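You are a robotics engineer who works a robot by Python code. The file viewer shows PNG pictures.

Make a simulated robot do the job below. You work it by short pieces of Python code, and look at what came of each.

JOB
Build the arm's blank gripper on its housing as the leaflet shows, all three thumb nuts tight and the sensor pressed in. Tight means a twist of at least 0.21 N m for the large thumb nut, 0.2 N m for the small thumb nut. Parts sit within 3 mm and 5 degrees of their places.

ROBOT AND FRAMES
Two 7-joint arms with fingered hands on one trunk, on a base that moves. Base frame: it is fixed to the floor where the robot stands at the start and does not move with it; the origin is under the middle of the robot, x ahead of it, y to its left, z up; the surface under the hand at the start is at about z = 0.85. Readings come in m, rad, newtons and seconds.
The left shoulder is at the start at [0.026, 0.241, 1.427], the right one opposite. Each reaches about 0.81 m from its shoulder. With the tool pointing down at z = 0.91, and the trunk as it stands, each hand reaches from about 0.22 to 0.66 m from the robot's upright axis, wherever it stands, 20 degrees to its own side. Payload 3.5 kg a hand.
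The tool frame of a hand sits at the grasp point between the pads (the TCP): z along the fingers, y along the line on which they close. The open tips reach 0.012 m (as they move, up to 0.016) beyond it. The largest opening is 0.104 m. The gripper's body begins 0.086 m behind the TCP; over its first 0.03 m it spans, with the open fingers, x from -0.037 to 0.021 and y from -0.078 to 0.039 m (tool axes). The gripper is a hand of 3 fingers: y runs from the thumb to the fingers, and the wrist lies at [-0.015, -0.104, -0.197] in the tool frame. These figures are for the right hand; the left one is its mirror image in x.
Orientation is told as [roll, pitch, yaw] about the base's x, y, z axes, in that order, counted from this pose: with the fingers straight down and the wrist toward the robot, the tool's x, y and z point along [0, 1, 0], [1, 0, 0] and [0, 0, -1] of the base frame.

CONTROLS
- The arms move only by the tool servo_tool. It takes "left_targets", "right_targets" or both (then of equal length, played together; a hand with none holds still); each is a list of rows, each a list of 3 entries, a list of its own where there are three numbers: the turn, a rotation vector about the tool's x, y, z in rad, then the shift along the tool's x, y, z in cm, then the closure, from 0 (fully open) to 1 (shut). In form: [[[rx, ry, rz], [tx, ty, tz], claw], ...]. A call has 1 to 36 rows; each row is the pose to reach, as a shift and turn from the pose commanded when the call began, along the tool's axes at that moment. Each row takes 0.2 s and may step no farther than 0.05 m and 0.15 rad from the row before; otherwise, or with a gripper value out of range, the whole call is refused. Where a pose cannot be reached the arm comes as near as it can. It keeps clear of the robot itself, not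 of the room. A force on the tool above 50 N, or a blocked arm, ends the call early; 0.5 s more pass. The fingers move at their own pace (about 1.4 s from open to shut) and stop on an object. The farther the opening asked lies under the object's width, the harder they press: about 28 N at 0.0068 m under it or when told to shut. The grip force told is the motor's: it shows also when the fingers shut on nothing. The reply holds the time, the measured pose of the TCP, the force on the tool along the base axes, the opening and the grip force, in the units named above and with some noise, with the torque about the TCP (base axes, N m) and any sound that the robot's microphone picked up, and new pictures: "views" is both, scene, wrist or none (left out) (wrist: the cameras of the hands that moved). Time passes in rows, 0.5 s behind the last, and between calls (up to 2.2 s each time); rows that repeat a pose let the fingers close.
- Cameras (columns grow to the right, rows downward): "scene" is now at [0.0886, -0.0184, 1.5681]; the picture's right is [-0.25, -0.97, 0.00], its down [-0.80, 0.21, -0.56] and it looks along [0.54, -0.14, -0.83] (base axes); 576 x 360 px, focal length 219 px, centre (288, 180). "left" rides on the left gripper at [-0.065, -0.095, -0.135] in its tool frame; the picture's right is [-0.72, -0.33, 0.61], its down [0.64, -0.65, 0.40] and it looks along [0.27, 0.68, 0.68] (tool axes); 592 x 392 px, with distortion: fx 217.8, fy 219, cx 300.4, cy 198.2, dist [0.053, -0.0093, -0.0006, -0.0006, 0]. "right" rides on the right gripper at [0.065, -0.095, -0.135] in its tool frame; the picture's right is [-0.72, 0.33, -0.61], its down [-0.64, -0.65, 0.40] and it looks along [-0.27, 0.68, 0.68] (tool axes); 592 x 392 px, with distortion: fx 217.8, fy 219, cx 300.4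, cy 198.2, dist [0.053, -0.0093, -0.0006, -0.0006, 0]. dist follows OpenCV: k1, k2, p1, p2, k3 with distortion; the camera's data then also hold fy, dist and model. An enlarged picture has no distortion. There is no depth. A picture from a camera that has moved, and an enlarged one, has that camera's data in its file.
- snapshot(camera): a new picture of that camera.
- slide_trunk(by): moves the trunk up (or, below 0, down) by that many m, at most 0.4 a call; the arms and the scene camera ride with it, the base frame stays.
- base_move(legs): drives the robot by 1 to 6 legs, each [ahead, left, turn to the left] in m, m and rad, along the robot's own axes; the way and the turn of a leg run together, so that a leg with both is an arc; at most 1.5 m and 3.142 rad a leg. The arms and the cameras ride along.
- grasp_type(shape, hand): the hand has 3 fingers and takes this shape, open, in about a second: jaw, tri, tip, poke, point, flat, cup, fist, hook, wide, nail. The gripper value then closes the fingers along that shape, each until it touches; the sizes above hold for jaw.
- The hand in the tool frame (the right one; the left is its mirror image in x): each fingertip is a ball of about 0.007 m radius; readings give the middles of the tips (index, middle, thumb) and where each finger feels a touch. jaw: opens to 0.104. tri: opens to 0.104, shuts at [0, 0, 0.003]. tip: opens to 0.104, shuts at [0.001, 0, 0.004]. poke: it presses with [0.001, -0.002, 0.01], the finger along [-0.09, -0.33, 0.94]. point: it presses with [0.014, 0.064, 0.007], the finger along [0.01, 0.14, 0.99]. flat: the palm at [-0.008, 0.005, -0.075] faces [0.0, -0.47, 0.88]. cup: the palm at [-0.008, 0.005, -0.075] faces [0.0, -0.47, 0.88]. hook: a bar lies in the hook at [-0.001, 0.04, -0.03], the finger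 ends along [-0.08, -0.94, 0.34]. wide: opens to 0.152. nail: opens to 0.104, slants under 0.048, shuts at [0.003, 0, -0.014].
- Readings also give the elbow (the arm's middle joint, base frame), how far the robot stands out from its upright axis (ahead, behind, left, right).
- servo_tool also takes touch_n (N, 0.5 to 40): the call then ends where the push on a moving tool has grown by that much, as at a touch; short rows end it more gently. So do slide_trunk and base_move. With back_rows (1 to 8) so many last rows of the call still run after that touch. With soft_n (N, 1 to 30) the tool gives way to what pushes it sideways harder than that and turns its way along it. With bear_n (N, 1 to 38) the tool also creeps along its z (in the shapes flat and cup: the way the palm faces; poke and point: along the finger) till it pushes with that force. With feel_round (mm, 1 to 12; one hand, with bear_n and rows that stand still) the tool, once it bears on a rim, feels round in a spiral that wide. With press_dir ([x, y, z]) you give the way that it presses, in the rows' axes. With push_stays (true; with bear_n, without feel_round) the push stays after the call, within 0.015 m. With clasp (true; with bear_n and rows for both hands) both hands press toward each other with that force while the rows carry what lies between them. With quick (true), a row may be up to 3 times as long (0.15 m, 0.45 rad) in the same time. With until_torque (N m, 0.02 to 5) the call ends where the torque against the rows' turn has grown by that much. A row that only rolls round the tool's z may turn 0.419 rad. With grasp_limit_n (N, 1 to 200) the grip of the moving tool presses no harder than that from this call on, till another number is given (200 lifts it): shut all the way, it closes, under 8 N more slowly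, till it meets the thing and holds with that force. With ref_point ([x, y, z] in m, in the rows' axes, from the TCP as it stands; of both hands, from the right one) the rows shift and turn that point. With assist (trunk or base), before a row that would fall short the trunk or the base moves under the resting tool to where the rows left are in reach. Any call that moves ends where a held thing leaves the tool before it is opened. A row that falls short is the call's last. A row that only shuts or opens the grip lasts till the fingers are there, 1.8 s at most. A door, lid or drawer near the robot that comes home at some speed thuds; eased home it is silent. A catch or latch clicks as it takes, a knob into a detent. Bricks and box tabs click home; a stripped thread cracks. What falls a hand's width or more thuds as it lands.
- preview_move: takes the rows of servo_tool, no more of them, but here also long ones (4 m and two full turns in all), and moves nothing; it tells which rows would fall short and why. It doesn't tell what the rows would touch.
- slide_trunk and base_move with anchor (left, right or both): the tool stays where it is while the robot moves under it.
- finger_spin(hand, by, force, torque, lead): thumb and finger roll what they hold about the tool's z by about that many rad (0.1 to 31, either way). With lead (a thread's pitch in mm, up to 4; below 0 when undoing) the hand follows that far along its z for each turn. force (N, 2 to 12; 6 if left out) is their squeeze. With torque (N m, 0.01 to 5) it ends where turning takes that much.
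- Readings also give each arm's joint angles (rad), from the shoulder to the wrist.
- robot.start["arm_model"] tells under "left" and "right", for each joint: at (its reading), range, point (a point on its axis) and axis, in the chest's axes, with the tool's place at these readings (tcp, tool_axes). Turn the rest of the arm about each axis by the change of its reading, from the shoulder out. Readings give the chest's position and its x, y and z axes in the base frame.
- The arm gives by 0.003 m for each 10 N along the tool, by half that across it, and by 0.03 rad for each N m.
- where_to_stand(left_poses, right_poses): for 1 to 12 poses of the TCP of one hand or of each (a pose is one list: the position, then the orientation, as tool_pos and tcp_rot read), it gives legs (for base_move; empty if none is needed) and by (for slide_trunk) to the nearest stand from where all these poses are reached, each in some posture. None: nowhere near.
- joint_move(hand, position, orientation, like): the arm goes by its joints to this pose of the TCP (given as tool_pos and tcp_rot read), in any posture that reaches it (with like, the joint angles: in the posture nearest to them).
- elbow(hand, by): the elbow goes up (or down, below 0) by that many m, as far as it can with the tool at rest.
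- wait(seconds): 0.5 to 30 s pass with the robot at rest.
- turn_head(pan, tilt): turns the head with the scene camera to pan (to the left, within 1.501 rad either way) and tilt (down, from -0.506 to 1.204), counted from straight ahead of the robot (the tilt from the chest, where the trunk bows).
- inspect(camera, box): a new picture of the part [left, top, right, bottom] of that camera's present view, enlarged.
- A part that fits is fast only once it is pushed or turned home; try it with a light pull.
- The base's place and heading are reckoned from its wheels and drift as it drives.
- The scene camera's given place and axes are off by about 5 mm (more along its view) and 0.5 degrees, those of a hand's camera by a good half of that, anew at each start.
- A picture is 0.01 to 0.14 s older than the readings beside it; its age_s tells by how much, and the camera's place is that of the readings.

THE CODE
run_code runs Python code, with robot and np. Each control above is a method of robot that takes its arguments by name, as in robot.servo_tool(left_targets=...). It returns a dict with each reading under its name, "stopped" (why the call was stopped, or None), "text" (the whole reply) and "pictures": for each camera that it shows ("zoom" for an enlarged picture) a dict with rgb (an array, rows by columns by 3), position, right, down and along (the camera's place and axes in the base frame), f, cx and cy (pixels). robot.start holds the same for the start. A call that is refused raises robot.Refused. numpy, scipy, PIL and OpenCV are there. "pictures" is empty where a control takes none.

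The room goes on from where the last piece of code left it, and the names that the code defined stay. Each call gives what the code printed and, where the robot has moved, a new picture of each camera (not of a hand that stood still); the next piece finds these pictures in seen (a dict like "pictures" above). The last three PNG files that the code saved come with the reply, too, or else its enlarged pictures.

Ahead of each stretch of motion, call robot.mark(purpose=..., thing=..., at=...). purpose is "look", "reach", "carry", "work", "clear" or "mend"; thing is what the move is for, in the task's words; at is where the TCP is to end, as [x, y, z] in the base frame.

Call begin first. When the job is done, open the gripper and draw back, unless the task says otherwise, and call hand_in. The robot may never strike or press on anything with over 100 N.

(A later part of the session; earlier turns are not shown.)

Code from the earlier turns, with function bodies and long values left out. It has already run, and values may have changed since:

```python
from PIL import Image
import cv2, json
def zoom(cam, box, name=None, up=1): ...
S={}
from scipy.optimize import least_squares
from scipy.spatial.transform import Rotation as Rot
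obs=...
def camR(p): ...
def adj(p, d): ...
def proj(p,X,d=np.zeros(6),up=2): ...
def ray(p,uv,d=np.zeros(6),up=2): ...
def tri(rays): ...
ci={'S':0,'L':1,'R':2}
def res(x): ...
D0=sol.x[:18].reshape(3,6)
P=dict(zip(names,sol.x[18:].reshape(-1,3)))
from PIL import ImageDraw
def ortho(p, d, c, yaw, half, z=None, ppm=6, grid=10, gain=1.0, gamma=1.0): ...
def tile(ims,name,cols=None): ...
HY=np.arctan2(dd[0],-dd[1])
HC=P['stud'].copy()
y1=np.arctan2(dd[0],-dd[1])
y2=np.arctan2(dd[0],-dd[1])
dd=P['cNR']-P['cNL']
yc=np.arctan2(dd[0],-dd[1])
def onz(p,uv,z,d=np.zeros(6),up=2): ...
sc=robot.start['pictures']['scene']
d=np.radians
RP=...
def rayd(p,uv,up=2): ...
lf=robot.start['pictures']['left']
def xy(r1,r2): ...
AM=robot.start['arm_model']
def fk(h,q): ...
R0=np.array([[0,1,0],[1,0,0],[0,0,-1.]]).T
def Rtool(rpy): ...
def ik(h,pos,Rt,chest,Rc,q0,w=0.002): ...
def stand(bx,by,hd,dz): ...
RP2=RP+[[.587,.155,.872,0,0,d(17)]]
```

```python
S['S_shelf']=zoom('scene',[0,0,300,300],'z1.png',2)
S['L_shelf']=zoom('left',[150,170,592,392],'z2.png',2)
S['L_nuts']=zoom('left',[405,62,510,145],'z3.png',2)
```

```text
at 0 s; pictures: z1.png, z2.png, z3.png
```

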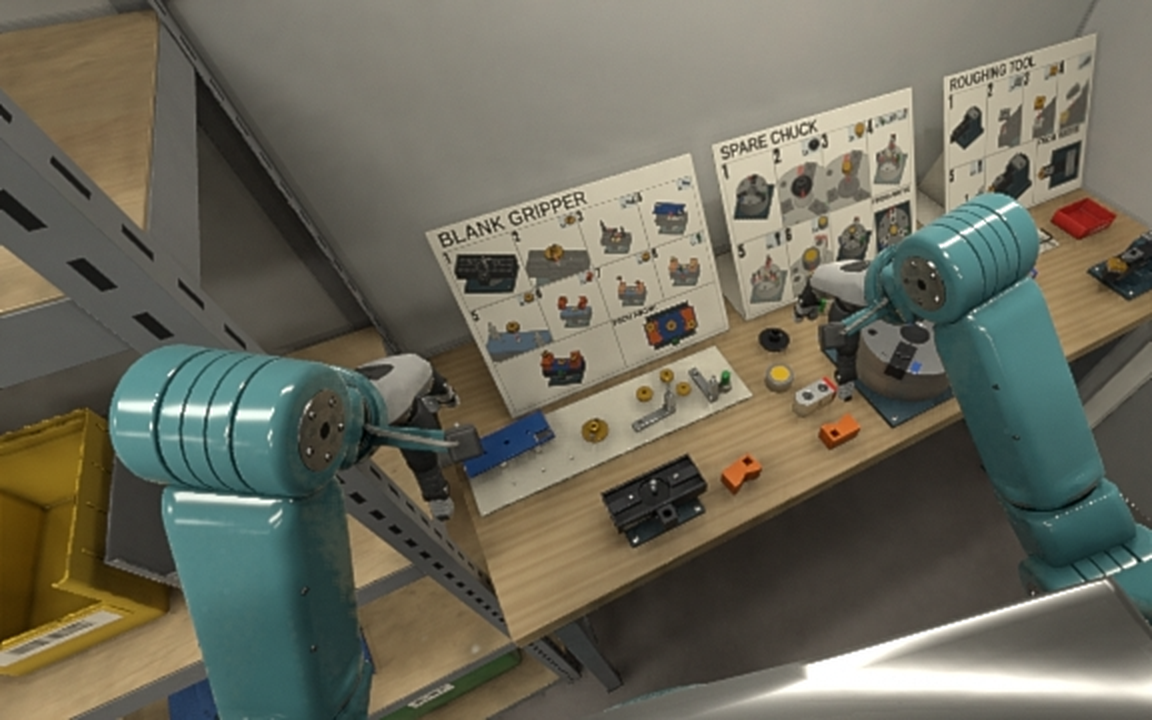

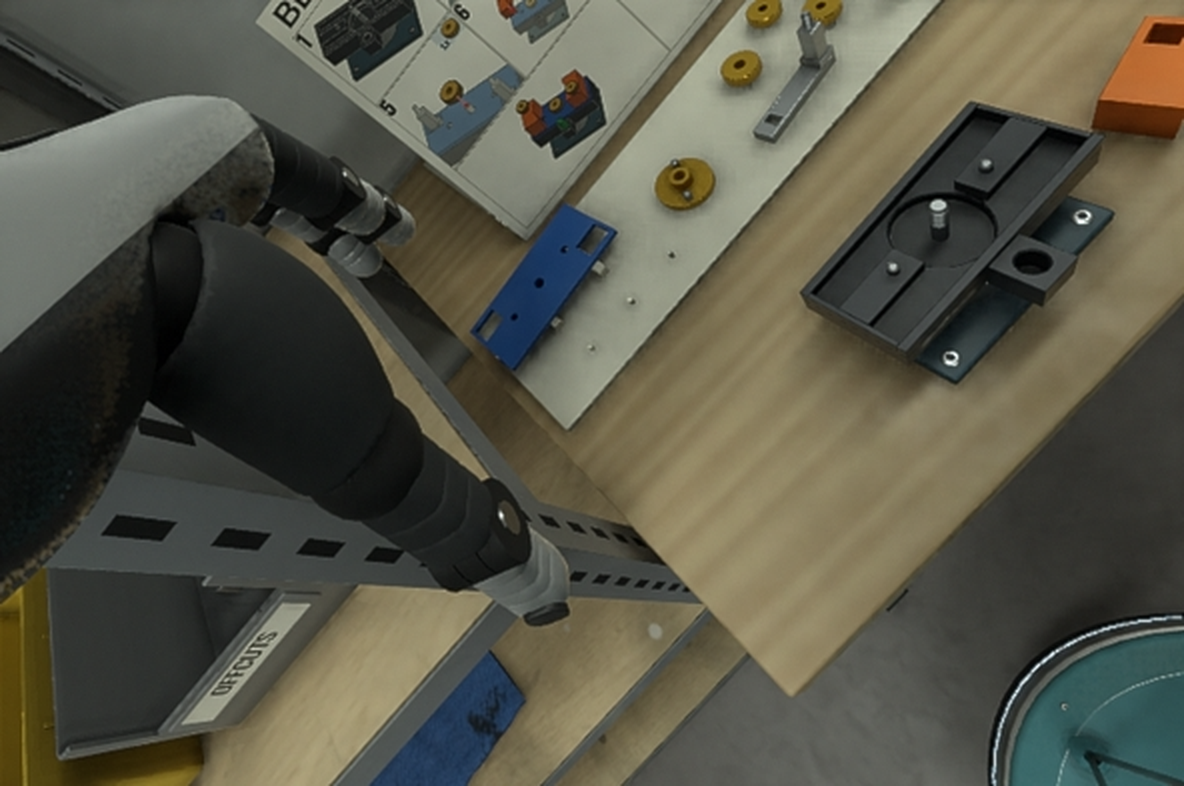

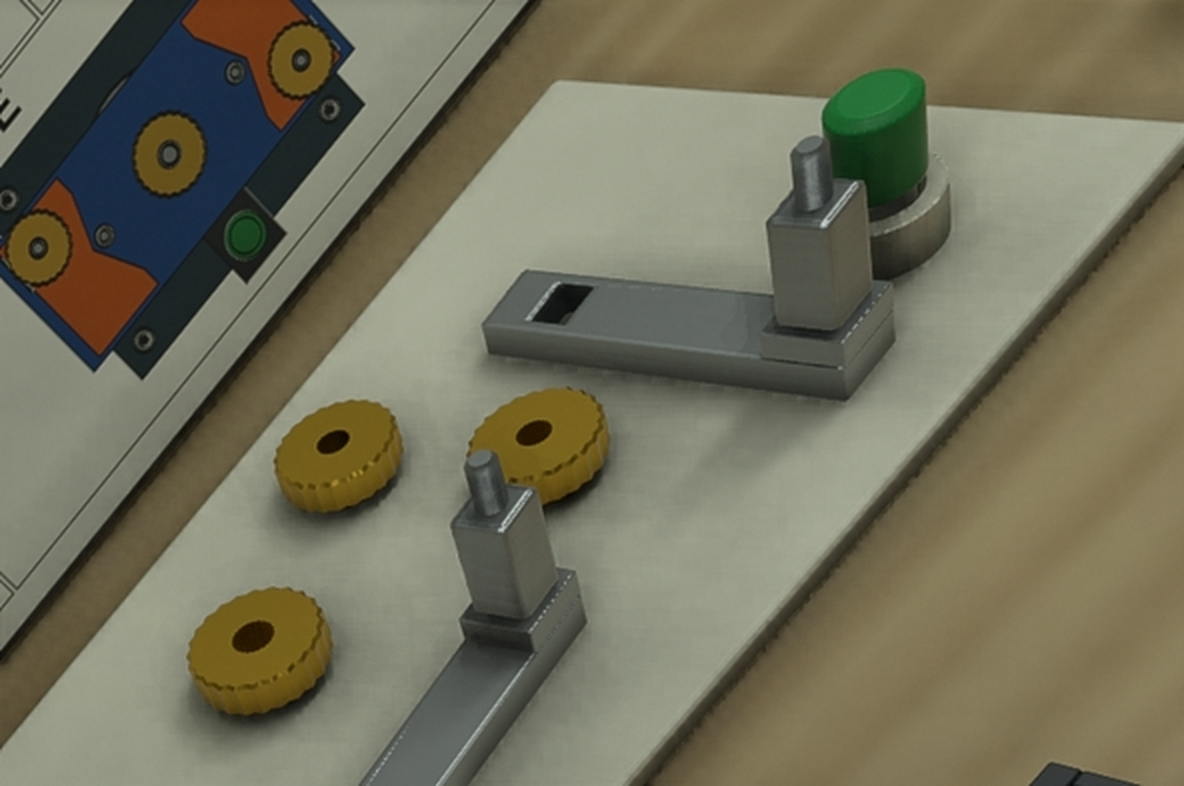

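```python
U=np.array([np.cos(HY),np.sin(HY),0]); V=np.array([-np.sin(HY),np.cos(HY),0])
def hp(u,v,z): return np.array([HC[0],HC[1],0])+U*u/1000+V*v/1000+np.array([0,0,z])
PO=[((.5817,.018,.876),70),(hp(0,0,.908),104),((.591,-.107,.902),108),(hp(-16,-54,.99),104),((.598,-.183,.902),106),((.598,-.183,.97),106),(hp(16,54,.943),14),(hp(16,54,.99),14),((.5914,.141,.874),17),(hp(0,-15,.99),14),(hp(0,0,.925),0),((.66,-.119,.868),30),(hp(-16,-54,.96),14),(hp(0,-49,1.0),14),((.615,-.21,.89),90),((.47,-.357,.87),104),((.47,-.357,.93),104),((.445,-.185,.87),114),(hp(-41,0,.92),90)]
def fk_fast(h,q): return fk(h,q)
import itertools,time
def score(st,verbose=False):
    ch,Rc=stand(*st); out=[]
    rg=np.array(AM['right']['range'])
    for p,y in PO:
        q,e,el=ik('right',p,Rtool([0,0,d(y)]),ch,Rc,np.array([.2,.5,-.1,1.6,.6,-1.2,-.5]),w=np.array([1,1,1,2,1,6,.3])*.001)
        m=np.minimum(q-rg[:,0],rg[:,1]-q); m[3]=min(m[3],q[3]-.6)
        out.append(m.min()-30*e)
        if verbose: print('  ',np.round(p,3),y,np.round(q,2),round(e,4),np.round(el,2),round(out[-1],2))
    return min(out),int(np.argmin(out))
t0=time.time()
for st in [(.085,-.03,.3,-.15),(.085,-.03,.4,-.12),(.085,-.03,.5,-.10),(.085,-.06,.4,-.12),(.085,-.06,.3,-.12),(.10,-.06,.35,-.10),(.07,-.03,.45,-.14),(.10,-.09,.4,-.12),(.10,-.09,.3,-.12)]:
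    print(st,score(st))
print(time.time()-t0)
```

```text
(0.085, -0.03, 0.3, -0.15) (np.float64(-0.7418040558327821), 13)
(0.085, -0.03, 0.4, -0.12) (np.float64(-0.9829852339680871), 13)
(0.085, -0.03, 0.5, -0.1) (np.float64(-1.2366844690196408), 13)
(0.085, -0.06, 0.4, -0.12) (np.float64(-0.5669379562050357), 13)
(0.085, -0.06, 0.3, -0.12) (np.float64(-0.06263475209063926), 13)
(0.1, -0.06, 0.35, -0.1) (np.float64(-0.3038705395524112), 13)
(0.07, -0.03, 0.45, -0.14) (np.float64(-1.168868720516856), 13)
(0.1, -0.09, 0.4, -0.12) (np.float64(-0.301662790718267), 13)
(0.1, -0.09, 0.3, -0.12) (np.float64(0.04542607424439546), 13)
20.540475845336914
at 0 s; pictures: none, as the robot has not moved
```

```python
PO=[((.5817,.018,.876),70),(hp(0,0,.908),104),((.591,-.107,.902),108),((.598,-.183,.902),106),(hp(16,54,.97),14),((.5914,.141,.874),17),(hp(0,-15,.972),14),((.66,-.119,.868),30),(hp(0,-49,.985),14),((.47,-.357,.87),104),((.47,-.357,.93),104),((.445,-.185,.87),114)]
t0=time.time(); out=[]
for bx,by,hd,dz in itertools.product([.06,.10],[-.06,-.12],[.1,.25,.4],[-.08,-.14]):
    out.append((score((bx,by,hd,dz)),(bx,by,hd,dz)))
out.sort(key=lambda a:-a[0][0])
for o in out: print(o)
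print(time.time()-t0)
```

```text
((np.float64(0.11536940718128119), 5), (0.06, -0.06, 0.25, -0.14))
((np.float64(0.04788508109000728), 8), (0.1, -0.06, 0.25, -0.08))
((np.float64(0.04764479634842874), 8), (0.06, -0.06, 0.4, -0.08))
((np.float64(0.0452377292413681), 8), (0.1, -0.12, 0.4, -0.14))
((np.float64(0.04306344785159002), 5), (0.1, -0.06, 0.1, -0.14))
((np.float64(0.010393978898285298), 8), (0.1, -0.06, 0.4, -0.08))
((np.float64(-0.025967988542141697), 5), (0.06, -0.12, 0.4, -0.14))
((np.float64(-0.11232377538829183), 8), (0.1, -0.06, 0.25, -0.14))
((np.float64(-0.12957867170818252), 5), (0.1, -0.12, 0.4, -0.08))
((np.float64(-0.20776007780667471), 8), (0.06, -0.06, 0.4, -0.14))
((np.float64(-0.21489282212512195), 5), (0.1, -0.12, 0.25, -0.14))
((np.float64(-0.37982626251430723), 5), (0.06, -0.06, 0.25, -0.08))
((np.float64(-0.42689121508693656), 5), (0.06, -0.06, 0.1, -0.14))
((np.float64(-0.4543243120852928), 5), (0.1, -0.06, 0.1, -0.08))
((np.float64(-0.7312707080727106), 5), (0.06, -0.12, 0.25, -0.14))
((np.float64(-0.7402563242491729), 5), (0.06, -0.12, 0.4, -0.08))
((np.float64(-0.8208304874911179), 5), (0.1, -0.12, 0.25, -0.08))
((np.float64(-0.8443550812205508), 8), (0.1, -0.06, 0.4, -0.14))
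((np.float64(-1.05236702450169), 5), (0.06, -0.06, 0.1, -0.08))
((np.float64(-1.0898710462267478), 5), (0.1, -0.12, 0.1, -0.14))
((np.float64(-1.3700826127270687), 5), (0.06, -0.12, 0.25, -0.08))
((np.float64(-1.5057291184835382), 5), (0.06, -0.12, 0.1, -0.14))
((np.float64(-1.5678647473455114), 5), (0.1, -0.12, 0.1, -0.08))
((np.float64(-2.1111713048450875), 5), (0.06, -0.12, 0.1, -0.08))
54.634965658187866
at 0 s; pictures: none, as the robot has not moved
```

```python
for st in [(.07,-.06,.3,-.115),(.07,-.06,.3,-.15)]:
    print(st,score(st,True))
ch,Rc=stand(.07,-.06,.3,-.115)
print(ik('left',(.30,.17,.935),Rtool([0,0,d(-35)]),ch,Rc,np.array(AM['left']['at'])))
last=dict(robot.start)
CMD={h:[np.array(robot.start[h+'_tool_pos'],float),Rtool([0,0,0])] for h in ('left','right')}
print(CMD)
def mkrows(h,way,claw,step=0.03,astep=0.13,ease=True,minrows=1):
    """way: list of (pos, R) ; smooth path from CMD[h]; claw: value or (start,end)"""
    p0,Ra=CMD[h]; pts=[(p0,Ra)]+[(np.array(p,float),R) for p,R in way]
    cost=[max(np.linalg.norm(b[0]-a[0])/step,Rot.from_matrix(a[1].T@b[1]).magnitude()/astep,1e-6) for a,b in zip(pts,pts[1:])]
    cum=np.r_[0,np.cumsum(cost)]; n=max(minrows,int(np.ceil(cum[-1]))+(1 if ease and cum[-1]>2 else 0))
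    if ease and n>=4:
        w=np.ones(n); w[0]=w[-1]=.5; s=np.cumsum(w)/w.sum()
    else: s=np.arange(1,n+1)/n
    rows=[]
    for si in s:
        c=min(si*cum[-1],cum[-1]-1e-12); k=min(np.searchsorted(cum,c,side='right')-1,len(cost)-1); f=(c-cum[k])/cost[k]
        a,b=pts[k],pts[k+1]; p=a[0]+f*(b[0]-a[0]); R=a[1]@Rot.from_rotvec(f*Rot.from_matrix(a[1].T@b[1]).as_rotvec()).as_matrix()
        cl=claw if np.isscalar(claw) else claw[0]+(claw[1]-claw[0])*min(1,si*1.5)
        rows.append([Rot.from_matrix(Ra.T@R).as_rotvec().tolist(),(Ra.T@(p-p0)*100).tolist(),float(cl)])
    return rows
Rz=lambda a:Rot.from_euler('z',a).as_matrix()
pl=Rz(-.3)@(np.array([.30,.17,0])-np.array([.07,-.06,0]))+np.array([-.0013,-.0013,1.05]); print(pl)
rows=mkrows('left',[(pl,Rtool([0,0,d(-35)-.3]))],0)
print(len(rows),robot.preview_move(left_targets=rows)['text'])
```

```text
[0.582 0.018 0.876] 70 [ 0.5   0.06 -0.34  1.28  0.59 -1.2  -0.66] 0.0 [ 0.33 -0.24  1.06] 0.46
   [ 0.432 -0.049  0.908] 104 [ 0.44  0.59 -0.77  1.87  1.14 -1.24 -0.74] 0.0 [ 0.33 -0.39  1.08] 0.65
   [ 0.591 -0.107  0.902] 108 [ 0.82  0.56 -0.86  1.12  1.54 -1.3  -1.34] 0.0 [ 0.41 -0.35  1.14] 0.52
   [ 0.598 -0.183  0.902] 106 [ 0.79  0.72 -0.85  1.14  1.64 -1.31 -1.44] 0.0 [ 0.39 -0.4   1.15] 0.54
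   [0.435 0.007 0.97 ] 14 [-0.07 -0.35 -0.49  2.13 -0.6  -1.54  0.24] 0.0001 [ 0.13 -0.17  1.03] 0.05
   [0.591 0.141 0.874] 17 [ 0.77 -0.22 -0.81  0.83 -0.08 -1.06  0.87] 0.0001 [ 0.34 -0.14  1.11] 0.18
   [ 0.436 -0.064  0.972] 14 [-0.18 -0.35 -0.31  2.33 -0.5  -1.53  0.02] 0.0001 [ 0.11 -0.18  1.03] 0.05
   [ 0.66  -0.119  0.868] 30 [ 0.41  0.09 -0.01  1.36  0.24 -1.12 -0.25] 0.0 [ 0.31 -0.26  1.04] 0.49
   [ 0.444 -0.097  0.985] 14 [-0.15 -0.35 -0.2   2.41 -0.42 -1.59 -0.09] 0.0001 [ 0.12 -0.18  1.03] 0.05
   [ 0.47  -0.357  0.87 ] 104 [-0.08  1.08 -0.21  1.54  1.75 -1.25 -1.65] 0.0 [ 0.26 -0.53  1.16] 0.76
   [ 0.47  -0.357  0.93 ] 104 [-0.18  1.23 -0.09  1.7   1.86 -1.25 -1.55] 0.0 [ 0.26 -0.55  1.2 ] 0.76
   [ 0.445 -0.185  0.87 ] 114 [ 0.26  0.85 -0.61  1.76  1.45 -1.25 -1.29] 0.0 [ 0.3  -0.46  1.11] 0.75
(0.07, -0.06, 0.3, -0.115) (np.float64(0.04632070416291183), 8)
   [0.582 0.018 0.876] 70 [ 0.57  0.18 -0.5   1.38  0.7  -1.22 -0.49] 0.0 [ 0.35 -0.27  1.04] 0.58
   [ 0.432 -0.049  0.908] 104 [ 0.54  0.65 -0.83  1.95  1.21 -1.25 -0.64] 0.0 [ 0.35 -0.4   1.07] 0.57
   [ 0.591 -0.107  0.902] 108 [ 0.89  0.62 -0.93  1.22  1.6  -1.3  -1.26] 0.0 [ 0.41 -0.37  1.12] 0.62
   [ 0.598 -0.183  0.902] 106 [ 0.85  0.78 -0.91  1.23  1.7  -1.31 -1.36] 0.0 [ 0.4  -0.41  1.14] 0.63
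   [0.435 0.007 0.97 ] 14 [ 1.83  0.18 -2.21  2.18  0.83 -1.32  2.28] 0.0 [ 0.46 -0.22  1.33] 0.33
   [0.591 0.141 0.874] 17 [ 0.75 -0.21 -0.74  0.97 -0.11 -1.18  0.8 ] 0.0 [ 0.34 -0.14  1.07] 0.19
   [ 0.436 -0.064  0.972] 14 [ 1.86  0.41 -2.3   2.39  0.68 -1.34  2.28] 0.0 [ 0.46 -0.29  1.33] 0.12
   [ 0.66  -0.119  0.868] 30 [ 0.44  0.25 -0.2   1.46  0.35 -1.18 -0.06] 0.0 [ 0.33 -0.3   1.02] 0.65
   [ 0.444 -0.097  0.985] 14 [ 1.84  0.61 -2.26  2.46  0.64 -1.37  2.14] 0.0002 [ 0.46 -0.35  1.32] 0.04
   [ 0.47  -0.357  0.87 ] 104 [-0.14  1.17 -0.15  1.64  1.81 -1.25 -1.59] 0.0 [ 0.26 -0.54  1.15] 0.76
   [ 0.47  -0.357  0.93 ] 104 [-0.28  1.31  0.03  1.77  1.93 -1.26 -1.51] 0.0 [ 0.26 -0.56  1.19] 0.75
   [ 0.445 -0.185  0.87 ] 114 [ 0.31  0.93 -0.63  1.85  1.51 -1.25 -1.2 ] 0.0 [ 0.31 -0.48  1.1 ] 0.66
(0.07, -0.06, 0.3, -0.15) (np.float64(0.04256412459294409), 8)
(array([-0.1864,  0.39  , -0.2057,  2.3606,  0.6329, -1.4446, -0.3957]), np.float64(5.826454182356739e-05), array([-0.0356,  0.2756,  1.0309]))
{'left': [array([0.385 , 0.1408, 1.1623]), array([[ 0.,  1.,  0.],
       [ 1.,  0.,  0.],
       [ 0.,  0., -1.]])], 'right': [array([ 0.4351, -0.2542,  1.1347]), array([[ 0.,  1.,  0.],
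       [ 1.,  0.,  0.],
       [ 0.,  0., -1.]])]}
[0.2864 0.1505 1.05  ]
9 every row is in reach
left fingertips at the last pose, as now bent (base frame): [[0.317, 0.1, 1.047], [0.331, 0.11, 1.046], [0.25, 0.196, 1.048]]
at 0 s; pictures: scene
```

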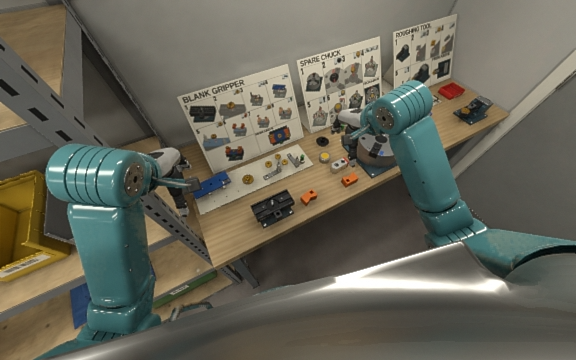

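```python
LOG=[]
def upd(r,sync=True):
    global last
    last={**last,**{k:v for k,v in r.items() if k!='pictures'}}
    LOG.append({k:v for k,v in r.items() if k!='pictures'})
    if sync:
        for h in ('left','right'):
            if h+'_tool_pos' in r: CMD[h]=[np.array(r[h+'_tool_pos'],float),Rtool(r[h+'_tcp_rot'])]
    return r
def show(r,h='right'):
    print('t',r.get('t'),'stop',r['stopped'],'pos',r.get(h+'_tool_pos'),'rot',np.round(np.degrees(r.get(h+'_tcp_rot',[0,0,0])),2),'F',r.get(h+'_force'),'M',r.get(h+'_moment'),'gap',r.get(h+'_finger_gap'),'grip',r.get(h+'_gripper_force'))
    known=('t:','left_','right_','trunk travel','robot x','stands out','chest ','head pan')
    for l in r['text'].split('\n'):
        if not l.startswith(known) or 'touch' in l: print('   |',l)
robot.mark(purpose='clear',thing='left hand away from the shelf post',at=[float(x) for x in pl])
r=upd(robot.servo_tool(left_targets=rows)); show(r,'left'); print(r['text'])
robot.mark(purpose='reach',thing='stand at the bench, facing the housing',at=[.56,-.17,1.02])
al=Rz(-.15)@np.array([.0713,-.0587,0])
r=upd(robot.base_move(legs=[[float(al[0]),float(al[1]),0.3]])); show(r)
if r['stopped'] is None:
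    r=upd(robot.slide_trunk(by=-.115)); print(r['text'])
```

```text
t 2.2 stop None pos [0.2882, 0.1479, 1.0519] rot [ -0.06   0.06 -52.2 ] F [0.6, 0.7, 0.3] M [0.01, 0.02, -0.02] gap 0.1037 grip 0.1
   | left joints allow a turn about the tool's z of: [4.538, -1.047]
t: 2.2
left_tool_pos: [0.2882, 0.1479, 1.0519]
left_tcp_rot: [-0.001, 0.001, -0.911]
left_force: [0.6, 0.7, 0.3]
left_moment: [0.01, 0.02, -0.02]
left_finger_gap: 0.1037
left_gripper_force: 0.1
left_shape: jaw
left_fingertips: [[-0.0055, 0.0574, 0.0035], [0.0111, 0.0588, 0.0044], [-0.0005, -0.0595, 0.0018]]
left_joint angles: [-0.108, 0.599, -0.354, 2.358, 0.674, -1.309, -0.204]
left_elbow: [0.0207, 0.4037, 1.171]
right_tool_pos: [0.4351, -0.2542, 1.1347]
right_tcp_rot: [0.0, -0.001, -0.001]
right_force: [-0.1, 0.4, -0.1]
right_moment: [0.0, -0.01, -0.02]
right_finger_gap: 0.1035
right_gripper_force: 0.2
right_shape: jaw
right_fingertips: [[0.0061, 0.0581, 0.0031], [-0.0116, 0.0591, 0.0031], [0.0001, -0.0592, 0.0018]]
right_joint angles: [0.267, 0.393, -0.138, 2.182, 0.304, -1.707, 0.332]
right_elbow: [0.1219, -0.3557, 1.1621]
left joints allow a turn about the tool's z of: [4.538, -1.047]
trunk travel left (down, up): [-0.521, 0.233]
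robot x, y, heading: [-0.0013, -0.0013, 0.001]
stands out: [0.51, 0.24, 0.474, 0.418]
chest position: [0.0064, 0.0007, 1.4274]
chest axes: [[0.9998, 0.0, -0.0175], [0.0, 1.0, 0.0], [0.0175, 0.0, 0.9998]]
head pan, tilt: [-0.255, 0.981]
t 3.9 stop None pos [0.5607, -0.1734, 1.1332] rot [ 0.   -0.06 16.9 ] F [0.0, 0.2, 0.4] M [0.01, -0.01, 0.0] gap 0.1035 grip 0.0
t: 5.9
left_tool_pos: [0.3011, 0.1697, 0.9363]
left_tcp_rot: [-0.001, 0.001, -0.613]
left_force: [-0.7, 1.2, -0.4]
left_moment: [0.04, -0.01, 0.0]
left_finger_gap: 0.1037
left_gripper_force: 0.1
left_shape: jaw
left_fingertips: [[-0.0055, 0.0574, 0.0035], [0.0111, 0.0588, 0.0044], [-0.0005, -0.0595, 0.0018]]
left_joint angles: [0.003, 0.815, -0.536, 2.402, 0.654, -1.15, 0.007]
left_elbow: [-0.009, 0.3872, 1.092]
right_tool_pos: [0.5599, -0.173, 1.0206]
right_tcp_rot: [0.001, -0.002, 0.299]
right_force: [0.7, -0.4, 0.2]
right_moment: [0.0, -0.05, -0.03]
right_finger_gap: 0.1035
right_gripper_force: 0.1
right_shape: jaw
right_fingertips: [[0.0061, 0.0581, 0.0031], [-0.0116, 0.0591, 0.0031], [0.0001, -0.0592, 0.0018]]
right_joint angles: [0.272, 0.429, -0.145, 2.238, 0.323, -1.714, 0.374]
right_elbow: [0.2963, -0.3691, 1.0464]
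trunk travel left (down, up): [-0.406, 0.348]
robot x, y, heading: [0.0708, -0.0597, 0.299]
stands out: [0.51, 0.24, 0.524, 0.429]
chest position: [0.089, -0.0503, 1.313]
chest axes: [[0.9545, 0.2926, -0.0575], [-0.2931, 0.9561, 0.0], [0.055, 0.0169, 0.9983]]
head pan, tilt: [-0.255, 0.981]
at 6 s; pictures: scene, right, left
```

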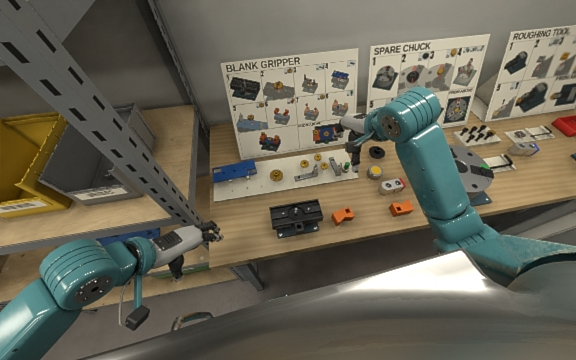

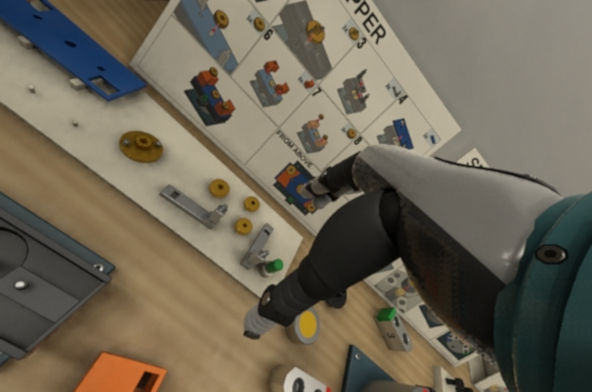

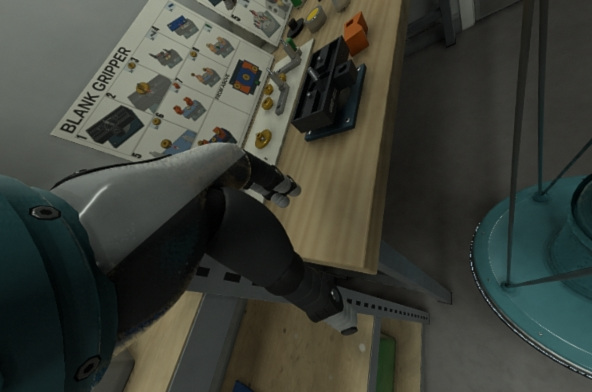

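```python
def projd(p,X):
    q=(np.atleast_2d(X)-p['position'])@camR(p); x=q[:,0]/q[:,2]; y=q[:,1]/q[:,2]
    if 'dist' in p:
        r2=x*x+y*y; k=1+p['dist'][0]*r2+p['dist'][1]*r2*r2; x=x*k; y=y*k
    return np.c_[p['cx']+p['f']*x,p['cy']+p.get('fy',p['f'])*y]
def look(cam,X,rad,key=None,name=None,minw=None,gain=1.0):
    p=robot.snapshot(camera=cam)['pictures'][cam]; H,W=p['rgb'].shape[:2]
    X=np.atleast_2d(X); off=np.array([[0,0,0],[1,0,0],[-1,0,0],[0,1,0],[0,-1,0],[0,0,.6],[0,0,-.6]])*rad
    uv=projd(p,(X[:,None]+off[None]).reshape(-1,3)); lo=uv.min(0); hi=uv.max(0)
    c=(lo+hi)/2; w=max(hi[0]-lo[0],(hi[1]-lo[1])*W/H,minw or 50); h=w*H/W
    box=[max(0,c[0]-w/2),max(0,c[1]-h/2),min(W,c[0]+w/2),min(H,c[1]+h/2)]
    z=robot.inspect(camera=cam,box=[float(b) for b in box])['pictures']['zoom']
    z=dict(z); z['cam']=cam; z['tool']={h:(np.array(last[h+'_tool_pos']),Rtool(last[h+'_tcp_rot'])) for h in('left','right')}
    if key: S[key]=z
    if name:
        im=(np.clip(z['rgb']/255.*gain,0,1)*255).astype('uint8')
        Image.fromarray(im).resize((im.shape[1]*2,im.shape[0]*2),Image.LANCZOS).save(name)
    return z
hpts=np.array([P[n] for n in ['FL','FR','NR','NL','sock','scrL','scrR']])
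look('scene',hpts,.008,'S1_house','z1.png',gain=1.4); look('left',hpts,.008,'L1_house','z2.png',gain=1.8); 
mp=np.array([P[n] for n in ['hub','nutA','sens','s1','s2']])
look('scene',mp,.02,'S1_mat','z3.png');
```

```text
at 6 s; pictures: z1.png, z2.png, z3.png
```

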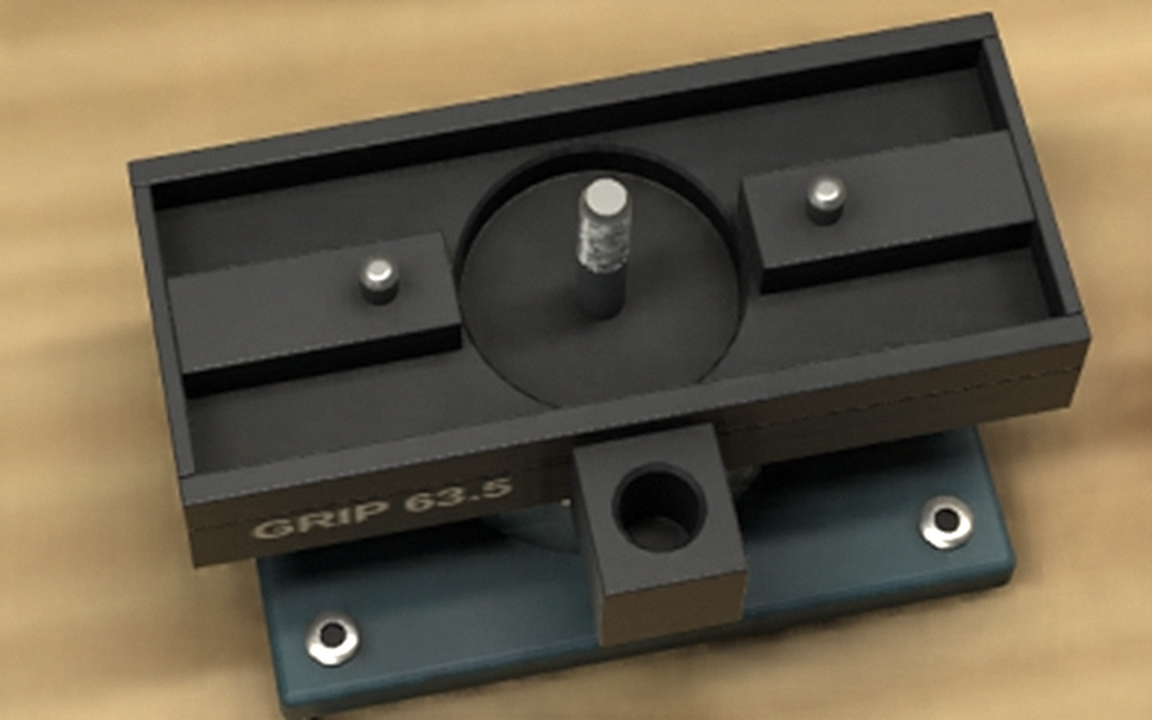

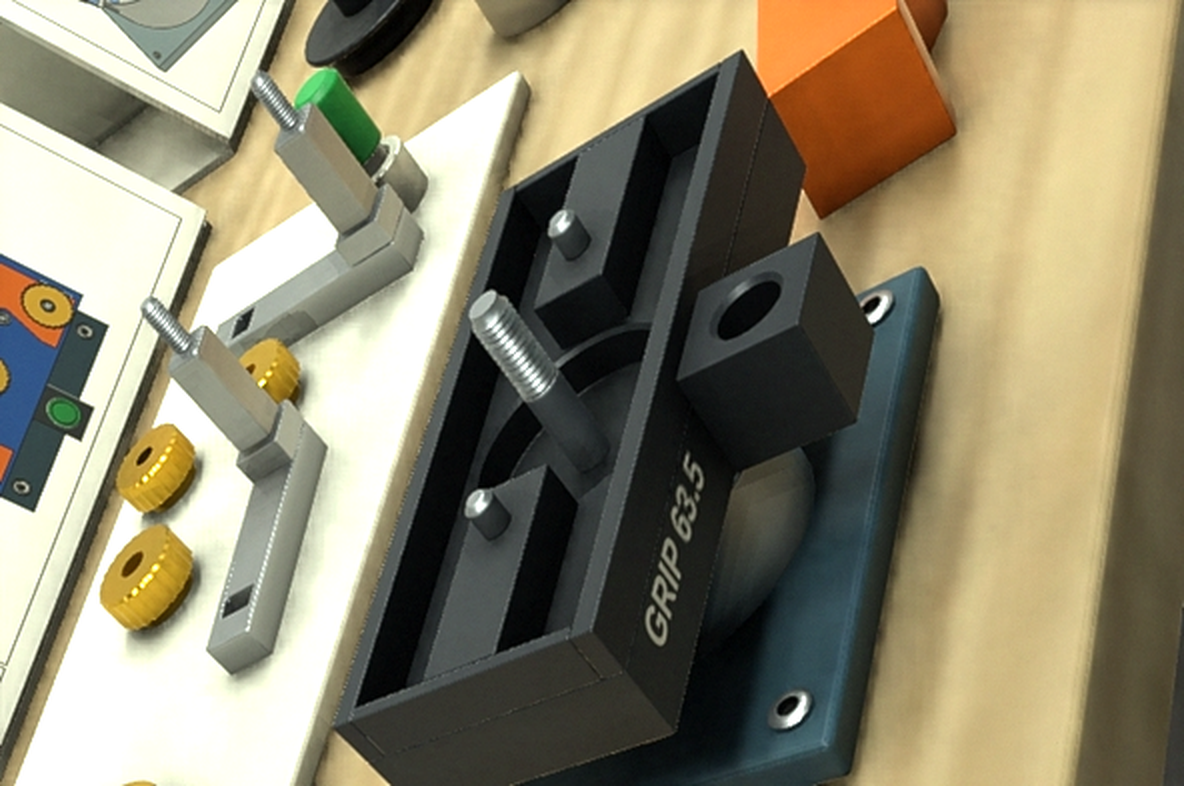

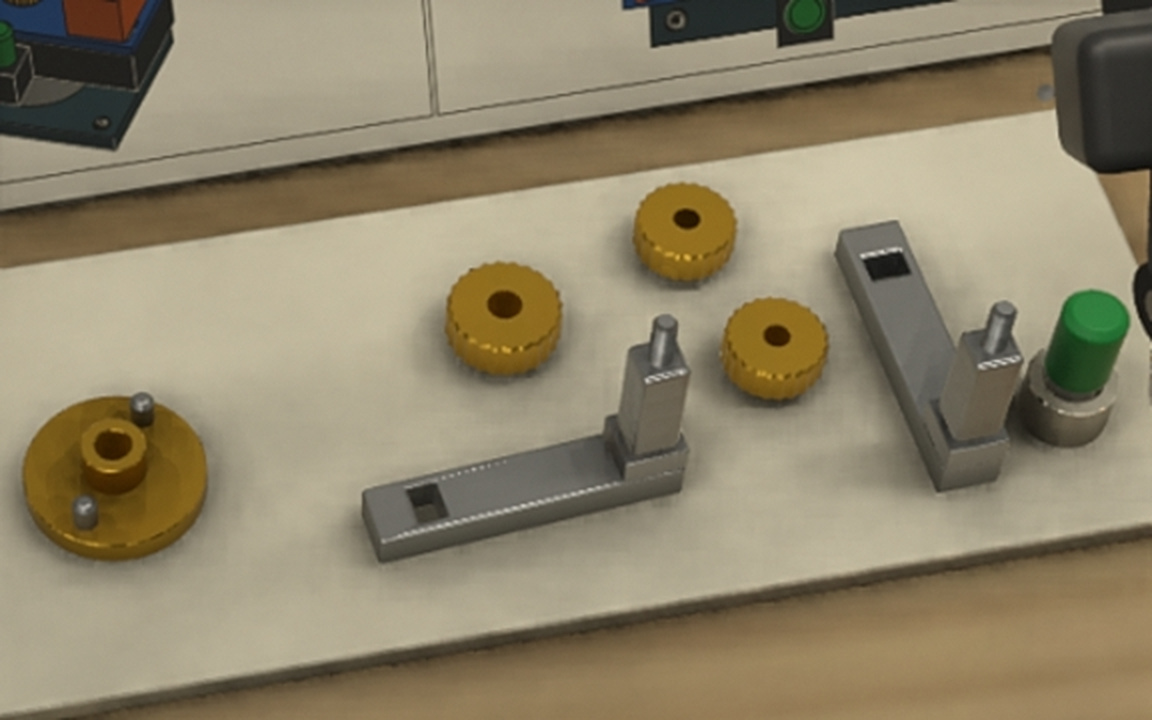

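```python
look('right',mp,.02,'R1_mat','z1.png'); look('left',mp,.02,'L1_mat','z2.png',gain=1.4);
S['R1_house']=zoom('right',[0,180,200,392],'z3.png',2)
```

```text
at 6 s; pictures: z1.png, z2.png, z3.png
```

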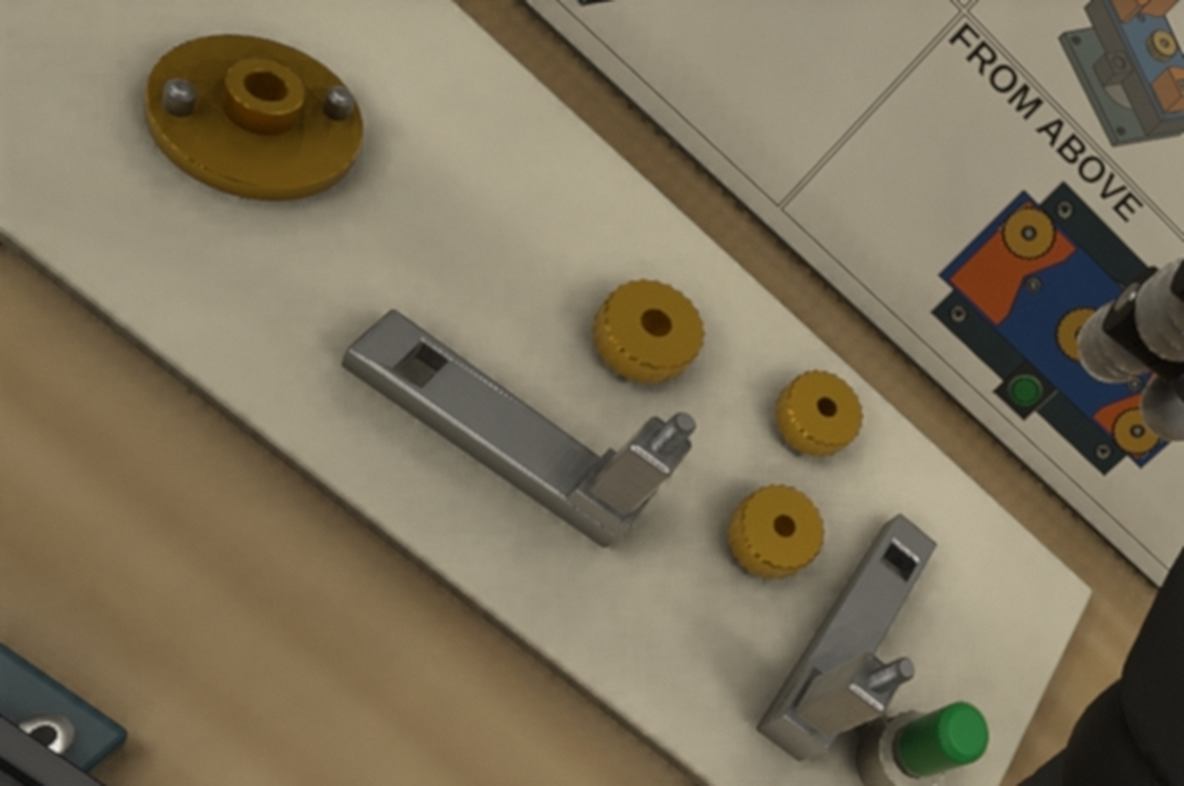

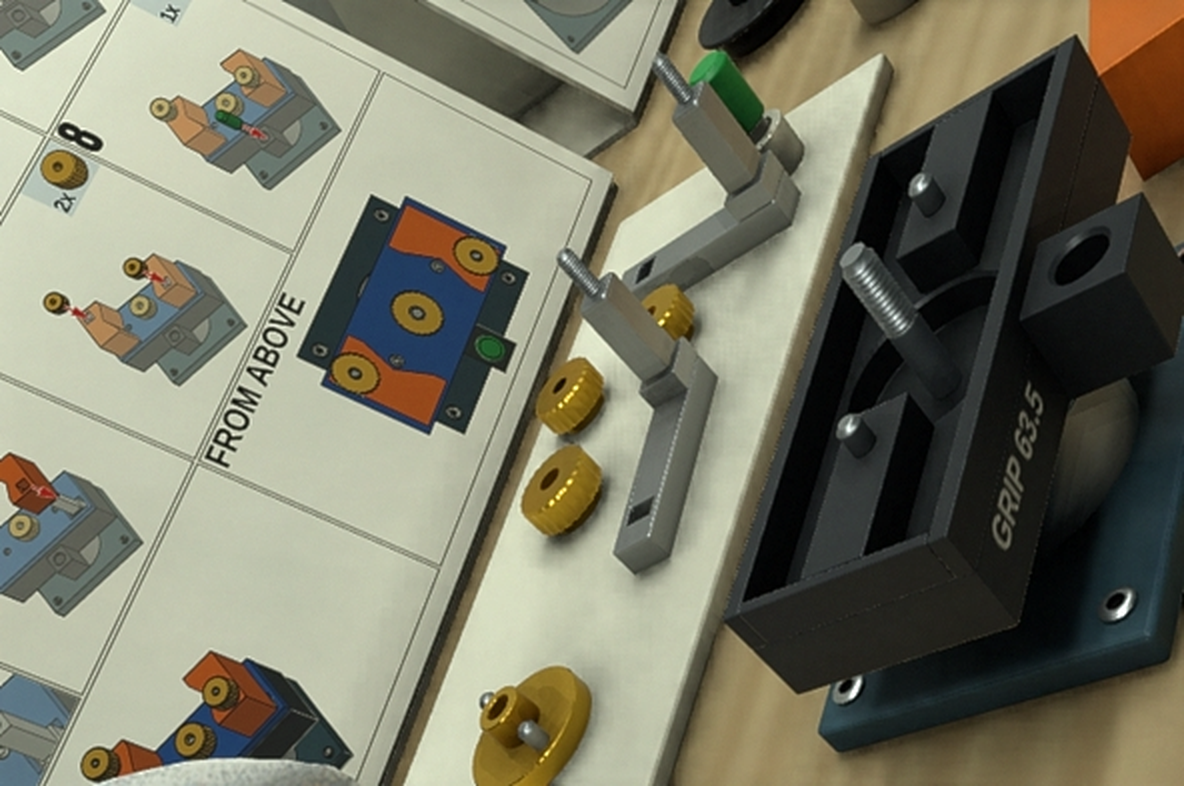

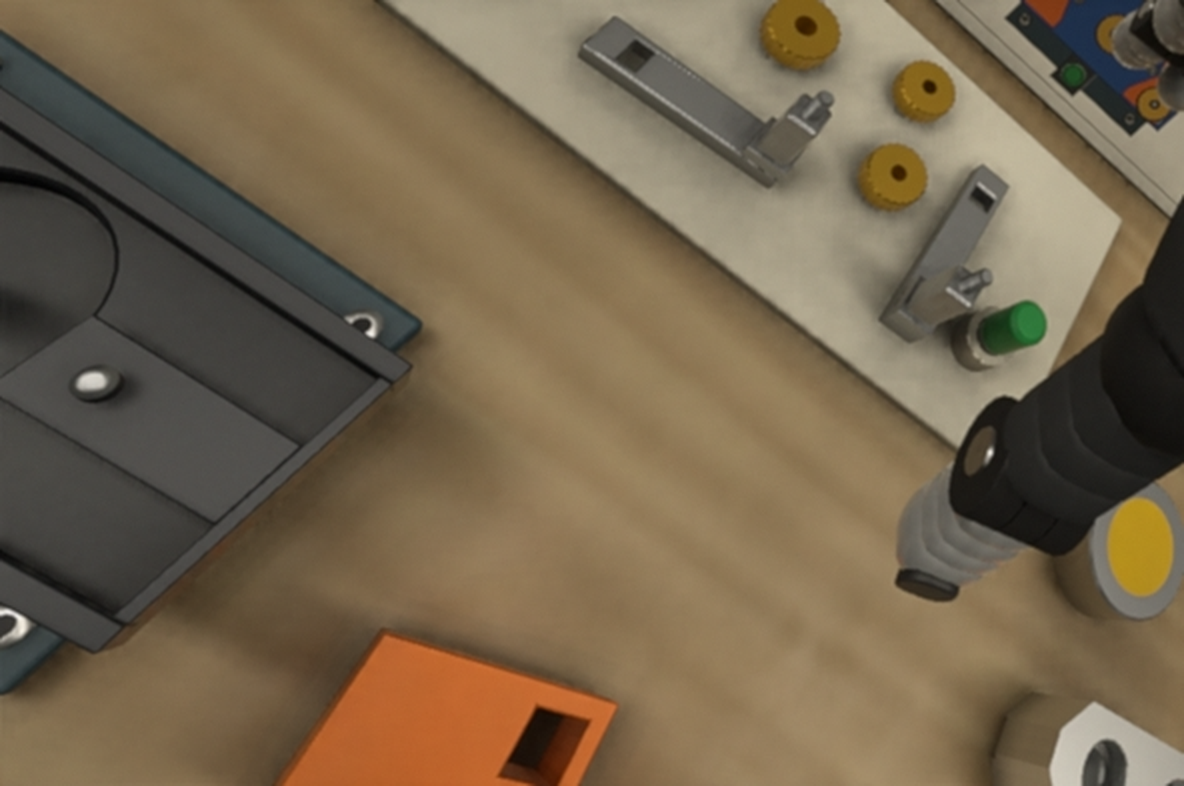

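```python
obs['S_house'].pop('NL',None)
obs.update({
'S1_house':dict(FL=(128,162),FR=(991,12),NR=(1090,337),NL=(184,506),stud=(605,196),pinL=(379,270),pinR=(827,189),sock=(659,506),scrL=(332,635),scrR=(946,520)),
'L1_house':dict(FL=(333,722),FR=(503,193),NR=(742,50),NL=(590,630),stud=(483,303),pinL=(477,499),pinR=(559,219),sock=(745,307),scrL=(789,706),s1=(149,303),s2=(259,77),sens=(315,86),nutL=(132,565),nutA=(145,455),s1h=(237,600),mNR=(519,70),j1Cb=(956,133)),
'S1_mat':dict(hub=(113,443),dpF=(142,401),dpN=(84,505),nutL=(505,304),nutA=(686,218),nutB=(777,335),s1=(665,322),s2=(1004,309),sens=(1095,312),s1h=(426,501),s2h=(885,265)),
'R1_mat':dict(hub=(264,86),dpF=(340,98),dpN=(178,92),nutL=(656,322),nutA=(826,406),nutB=(784,525),s1=(683,422),s2=(904,668),sens=(964,732),s1h=(421,364),s2h=(900,560),mFR=(1092,591)),
'L1_mat':dict(hub=(498,710),dpN=(526,730)),
'R1_house':dict(FR=(412,367),NR=(96,653),pinR=(92,381),j1A=(617,704),j1B=(384,631)),
})
def epoch(k): 
    s=k.split('_')[0][1:]; return int(s) if s else 0
def bundle(verbose=True):
    global P,DM,DV,ODO
    names=sorted({n for o in obs.values() for n in o})
    views=sorted({k.split('_')[0] for k in obs})
    X0=np.array([P[n] if n in P else tri([ray(S[k],o[n]) for k,o in obs.items() if n in o]) for n in names])
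    nv=len(views)
    def unpack(x): return x[:18].reshape(3,6),x[18:21],x[21:21+6*nv].reshape(nv,6),x[21+6*nv:].reshape(-1,3)
    def pr(k,X,D,od,E):
        if epoch(k)==0: X=X@Rz(od[2]).T+np.array([od[0],od[1],0])
        return proj(S[k],X,D[ci[k[0]]]+E[views.index(k.split('_')[0])])
    def res(x):
        D,od,E,X=unpack(x); r=[]
        for k,o in obs.items():
            r.append(((pr(k,X[[names.index(n) for n in o]],D,od,E)-np.array(list(o.values())))/1.2).ravel())
        r+= [D[0]/np.array([.006]*3+[.004,.004,.007]),D[1]/np.array([.0035]*3+[.002]*3),D[2]/np.array([.0035]*3+[.002]*3),od/np.array([.004,.004,.01]),(E/np.array([.001]*3+[.0003]*3)).ravel()]
        g=lambda n:X[names.index(n)]
        for grp in [['FL','FR','NR','NL'],['nutA','nutB'],['s1','s2'],['cFR','cNR','cNL','cC'],['j1A','j1B','j1C','j1D','j2A','j2D'],['mFR','mNR'],['pinL','pinR'],['dpF','dpN']]:
            z=np.array([g(n)[2] for n in grp]); r.append((z-z.mean())/.0002)
        return np.concatenate(r)
    sol=least_squares(res,np.r_[np.zeros(21+6*nv),X0.ravel()],loss='soft_l1',x_scale=.001)
    DM,ODO,E,X=unpack(sol.x); DV={v:DM[ci[v[0]]]+E[i] for i,v in enumerate(views)}
    P.update(dict(zip(names,X)))
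    if verbose:
        print(DM,'\nodo',ODO,'\n',views,'\n',E)
        for n in names:
            e=[np.linalg.norm(pr(k,P[n][None],DM,ODO,E)-o[n]) for k,o in obs.items() if n in o]
            print(n,P[n],np.round(e,1))
bundle()
```

```text
[[-0.0057 -0.0042 -0.0002 -0.0013  0.0015 -0.0006]
 [ 0.0009 -0.0025 -0.0043 -0.      0.0015 -0.002 ]
 [-0.0008  0.0022  0.0008  0.0002  0.0003  0.0005]] 
odo [-0.0015 -0.0006  0.0064] 
 ['L', 'L1', 'R', 'R1', 'S', 'S1'] 
 [[ 0.0004  0.0008  0.0004  0.0001  0.     -0.    ]
 [-0.0003 -0.0012 -0.0007 -0.0001  0.     -0.    ]
 [ 0.0004  0.0003 -0.0003 -0.     -0.      0.    ]
 [-0.0005 -0.0001  0.0004  0.      0.      0.    ]
 [-0.0001 -0.0003 -0.0002 -0.     -0.     -0.    ]
 [-0.      0.0002  0.0002  0.      0.      0.    ]]
FL [0.4446 0.0234 0.9081] [0.3 1.  0.4 3.9]
FR [ 0.4772 -0.1124  0.9079] [1.8 0.2 0.8 0.7 0.7 0.9]
NL [0.3887 0.01   0.908 ] [0.5 0.9 2.6]
NR [ 0.4216 -0.1257  0.908 ] [0.4 1.7 0.6 0.6 0.7 1. ]
cC [0.5901 0.1539 0.873 ] [0.8 1.6 1. ]
cFR [0.6386 0.0954 0.8728] [0.7 0.7 0.4]
cNL [0.5411 0.2112 0.8728] [0.3 0.4]
cNR [0.5823 0.0772 0.8728] [1.1 3.3 2.4]
cR [0.6004 0.12   0.8737] [0.1 1.2 0.7]
dpF [0.5995 0.0101 0.8717] [0.5 0.1 0.4 0.2 0.6]
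dpN [0.5686 0.0216 0.8716] [0.4 1.4 1.1 0.6 0.5 1.3]
hub [0.5843 0.0161 0.8748] [1.8 1.5 1.4 1.8 0.9 1.9]
j1A [ 0.4704 -0.2052  0.8792] [0.8 0.6 0.8 0.9]
j1B [ 0.4487 -0.1561  0.8792] [1.7 0.6 1.4 0.6 2.1]
j1C [ 0.4198 -0.1692  0.8793] [1.  1.3 1.5 0.6]
j1Cb [ 0.4202 -0.1692  0.8505] [0.7 0.6 0.2]
j1D [ 0.4418 -0.218   0.8792] [0.1 0.4 0.2]
j1V [ 0.4391 -0.1909  0.8766] [0.4 0.4]
j1h [ 0.4564 -0.1999  0.8795] [0.5 0.9 0.3]
j2A [ 0.4567 -0.3403  0.8792] [0.7 0.6]
j2Ab [ 0.4575 -0.3412  0.8485] [0.1 0.1]
j2D [ 0.487  -0.3327  0.8792] [0.3 0.3]
j2h [ 0.47   -0.3484  0.8785] [0.5 0.5]
leaf [0.6477 0.1439 0.8551] [0.7 1.1 0. ]
mFR [ 0.7149 -0.2242  0.8574] [0.8 0.6 0.5 1.5]
mNR [ 0.59   -0.2539  0.8574] [0.8 0.4 0.9]
nutA [ 0.6623 -0.1218  0.8709] [0.2 0.3 0.4 0.7 0.1 0.6]
nutB [ 0.6265 -0.1427  0.8709] [0.5 0.1 0.7 0.6 0.5]
nutL [ 0.6329 -0.0765  0.8714] [0.9 0.3 0.9 0.7 1.1 0.6]
pinL [ 0.4249 -0.0172  0.9148] [1.1 0.3 0.8 0.1 0.2]
pinR [ 0.4412 -0.0852  0.9149] [1.1 1.5 0.4 1.  0.9 0.1]
s1 [ 0.5927 -0.11    0.9177] [1.5 0.2 1.1 1.1 0.4 0.4]
s1h [ 0.5762 -0.0587  0.8674] [0.5 0.8 1.4 0.6 1.  0.5]
s2 [ 0.5996 -0.1861  0.9178] [0.6 0.2 0.5 0.6 0.4 0.3]
s2h [ 0.6523 -0.1713  0.8679] [1.9 0.4 0.3 1.6 1. ]
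scrL [ 0.3864 -0.0108  0.8617] [0.5 1.4 0.6 1.2]
scrR [ 0.4099 -0.1082  0.8615] [0.5 1.4 0.6 1. ]
sens [ 0.6154 -0.2128  0.8974] [0.7 1.7 1.  2.1 1.6 0.8]
sock [ 0.3932 -0.0606  0.9041] [0.9 0.9 1.1 0.5 1.5]
stud [ 0.4331 -0.0511  0.9263] [0.8 0.4 0.8 0.6 1. ]
at 6 s; pictures: none, as the robot has not moved
```

```python
dd=P['pinR']-P['pinL']; a1=np.arctan2(dd[0],-dd[1]); dd=P['FR']+P['NR']-P['FL']-P['NL']; a2=np.arctan2(dd[0],-dd[1]); print(np.degrees([a1,a2]))
HY=(a1+2*a2)/3; HC=(P['stud']+P['pinL']+P['pinR']+(P['FR']+P['NR']+P['FL']+P['NL'])/4)/4; print(HC,np.degrees(HY))
U=np.array([np.cos(HY),np.sin(HY),0]); V=np.array([-np.sin(HY),np.cos(HY),0])
def dv(k): return DV.get(k.split('_')[0],DM[ci[k[0]]])
def circ(c,r,z=None,R=np.eye(3),n=48):
    t=np.linspace(0,2*np.pi,n+1); c=np.array(c,float).copy()
    if z is not None: c[2]=z
    return c+(np.c_[np.cos(t),np.sin(t),0*t]*r/1000)@R.T
def over(k,lines,crop=None,size=520,gain=1.0,dd=None):
    p=S[k]; dd=dv(k) if dd is None else dd
    uv=[proj(p,l,dd,1).reshape(-1,2) for l in lines]; al=np.vstack(uv) if crop is None else proj(p,crop,dd,1)
    c=(al.min(0)+al.max(0))/2; w=(al.max(0)-al.min(0)).max()*1.25; s=size/w
    M=np.array([[s,0,size/2-s*(c[0]-.5)-.5],[0,s,size/2-s*(c[1]-.5)-.5]])
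    im=cv2.warpAffine(p['rgb'],M,(size,size),flags=cv2.INTER_CUBIC); im=np.ascontiguousarray((np.clip(im/255.*gain,0,1)*255).astype('uint8'))
    for l in uv:
        q=((l-c)*s+size/2-.5)
        cv2.polylines(im,[np.round(q*16).astype(np.int32)],False,(0,255,255),1,cv2.LINE_AA,4)
    cv2.putText(im,k,(4,14),0,.45,(255,0,0),1)
    return Image.fromarray(im)
look('left',P['hub'],.03,'L1_disc'); look('right',P['hub'],.03,'R1_disc'); look('scene',P['hub'],.03,'S1_disc')
look('left',[P['nutL'],P['nutA'],P['nutB']],.016,'L1_nuts'); look('right',[P['nutL'],P['nutA'],P['nutB']],.016,'R1_nuts'); look('scene',[P['nutL'],P['nutA'],P['nutB']],.016,'S1_nuts')
look('left',P['sens']-[0,0,.02],.03,'L1_sens'); look('right',P['sens']-[0,0,.02],.03,'R1_sens'); look('scene',P['sens']-[0,0,.02],.03,'S1_sens')
c=P['hub']; L=[circ(c,7.3,.8748),circ(c,4.2,.8748),circ(c,21,.8645),circ(c,21,.8585),circ(c,7.3,.8645),circ(P['dpN'],3,.8645)]
c=P['nutL']; L2=[circ(c,13.5,.8714),circ(c,13.5,.8614),circ(c,4,.8714)]
c=P['nutA']; L3=[circ(c,12,.8709),circ(c,12,.8614),circ(c,3,.8709)]
c=P['sens']; L4=[circ(c,7,.8964),circ(c,7,.875),circ(c,9.5,.868),circ(c,9.5,.8574)]
tile([over(k+'1_disc',L,size=400) for k in 'SLR']+[over(k+'1_nuts',L2,size=400) for k in 'SLR'],'z1.png',3)
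tile([over(k+'1_nuts',L3,size=400) for k in 'SLR']+[over(k+'1_sens',L4,size=400) for k in 'SLR'],'z2.png',3)
L5=[circ(HC,22,.899),circ(HC,22,.893),circ(HC,4,.893),circ(HC,4,.925),circ(P['sock'],7,.904),circ(P['sock'],6,.890),np.array([hp(24,-66.5,.899),hp(24,66.5,.899)]),np.array([hp(-8,-66.5,.899),hp(-8,-23.5,.899),hp(-8,-23.5,.908)])]
tile([over(k+'1_house',L5,size=700,gain=2) for k in 'SL'],'z3.png',2)
```

```text
[13.5103 13.5629]
[ 0.4331 -0.0512  0.916 ] 13.545350137176024
at 6 s; pictures: z1.png, z2.png, z3.png
```

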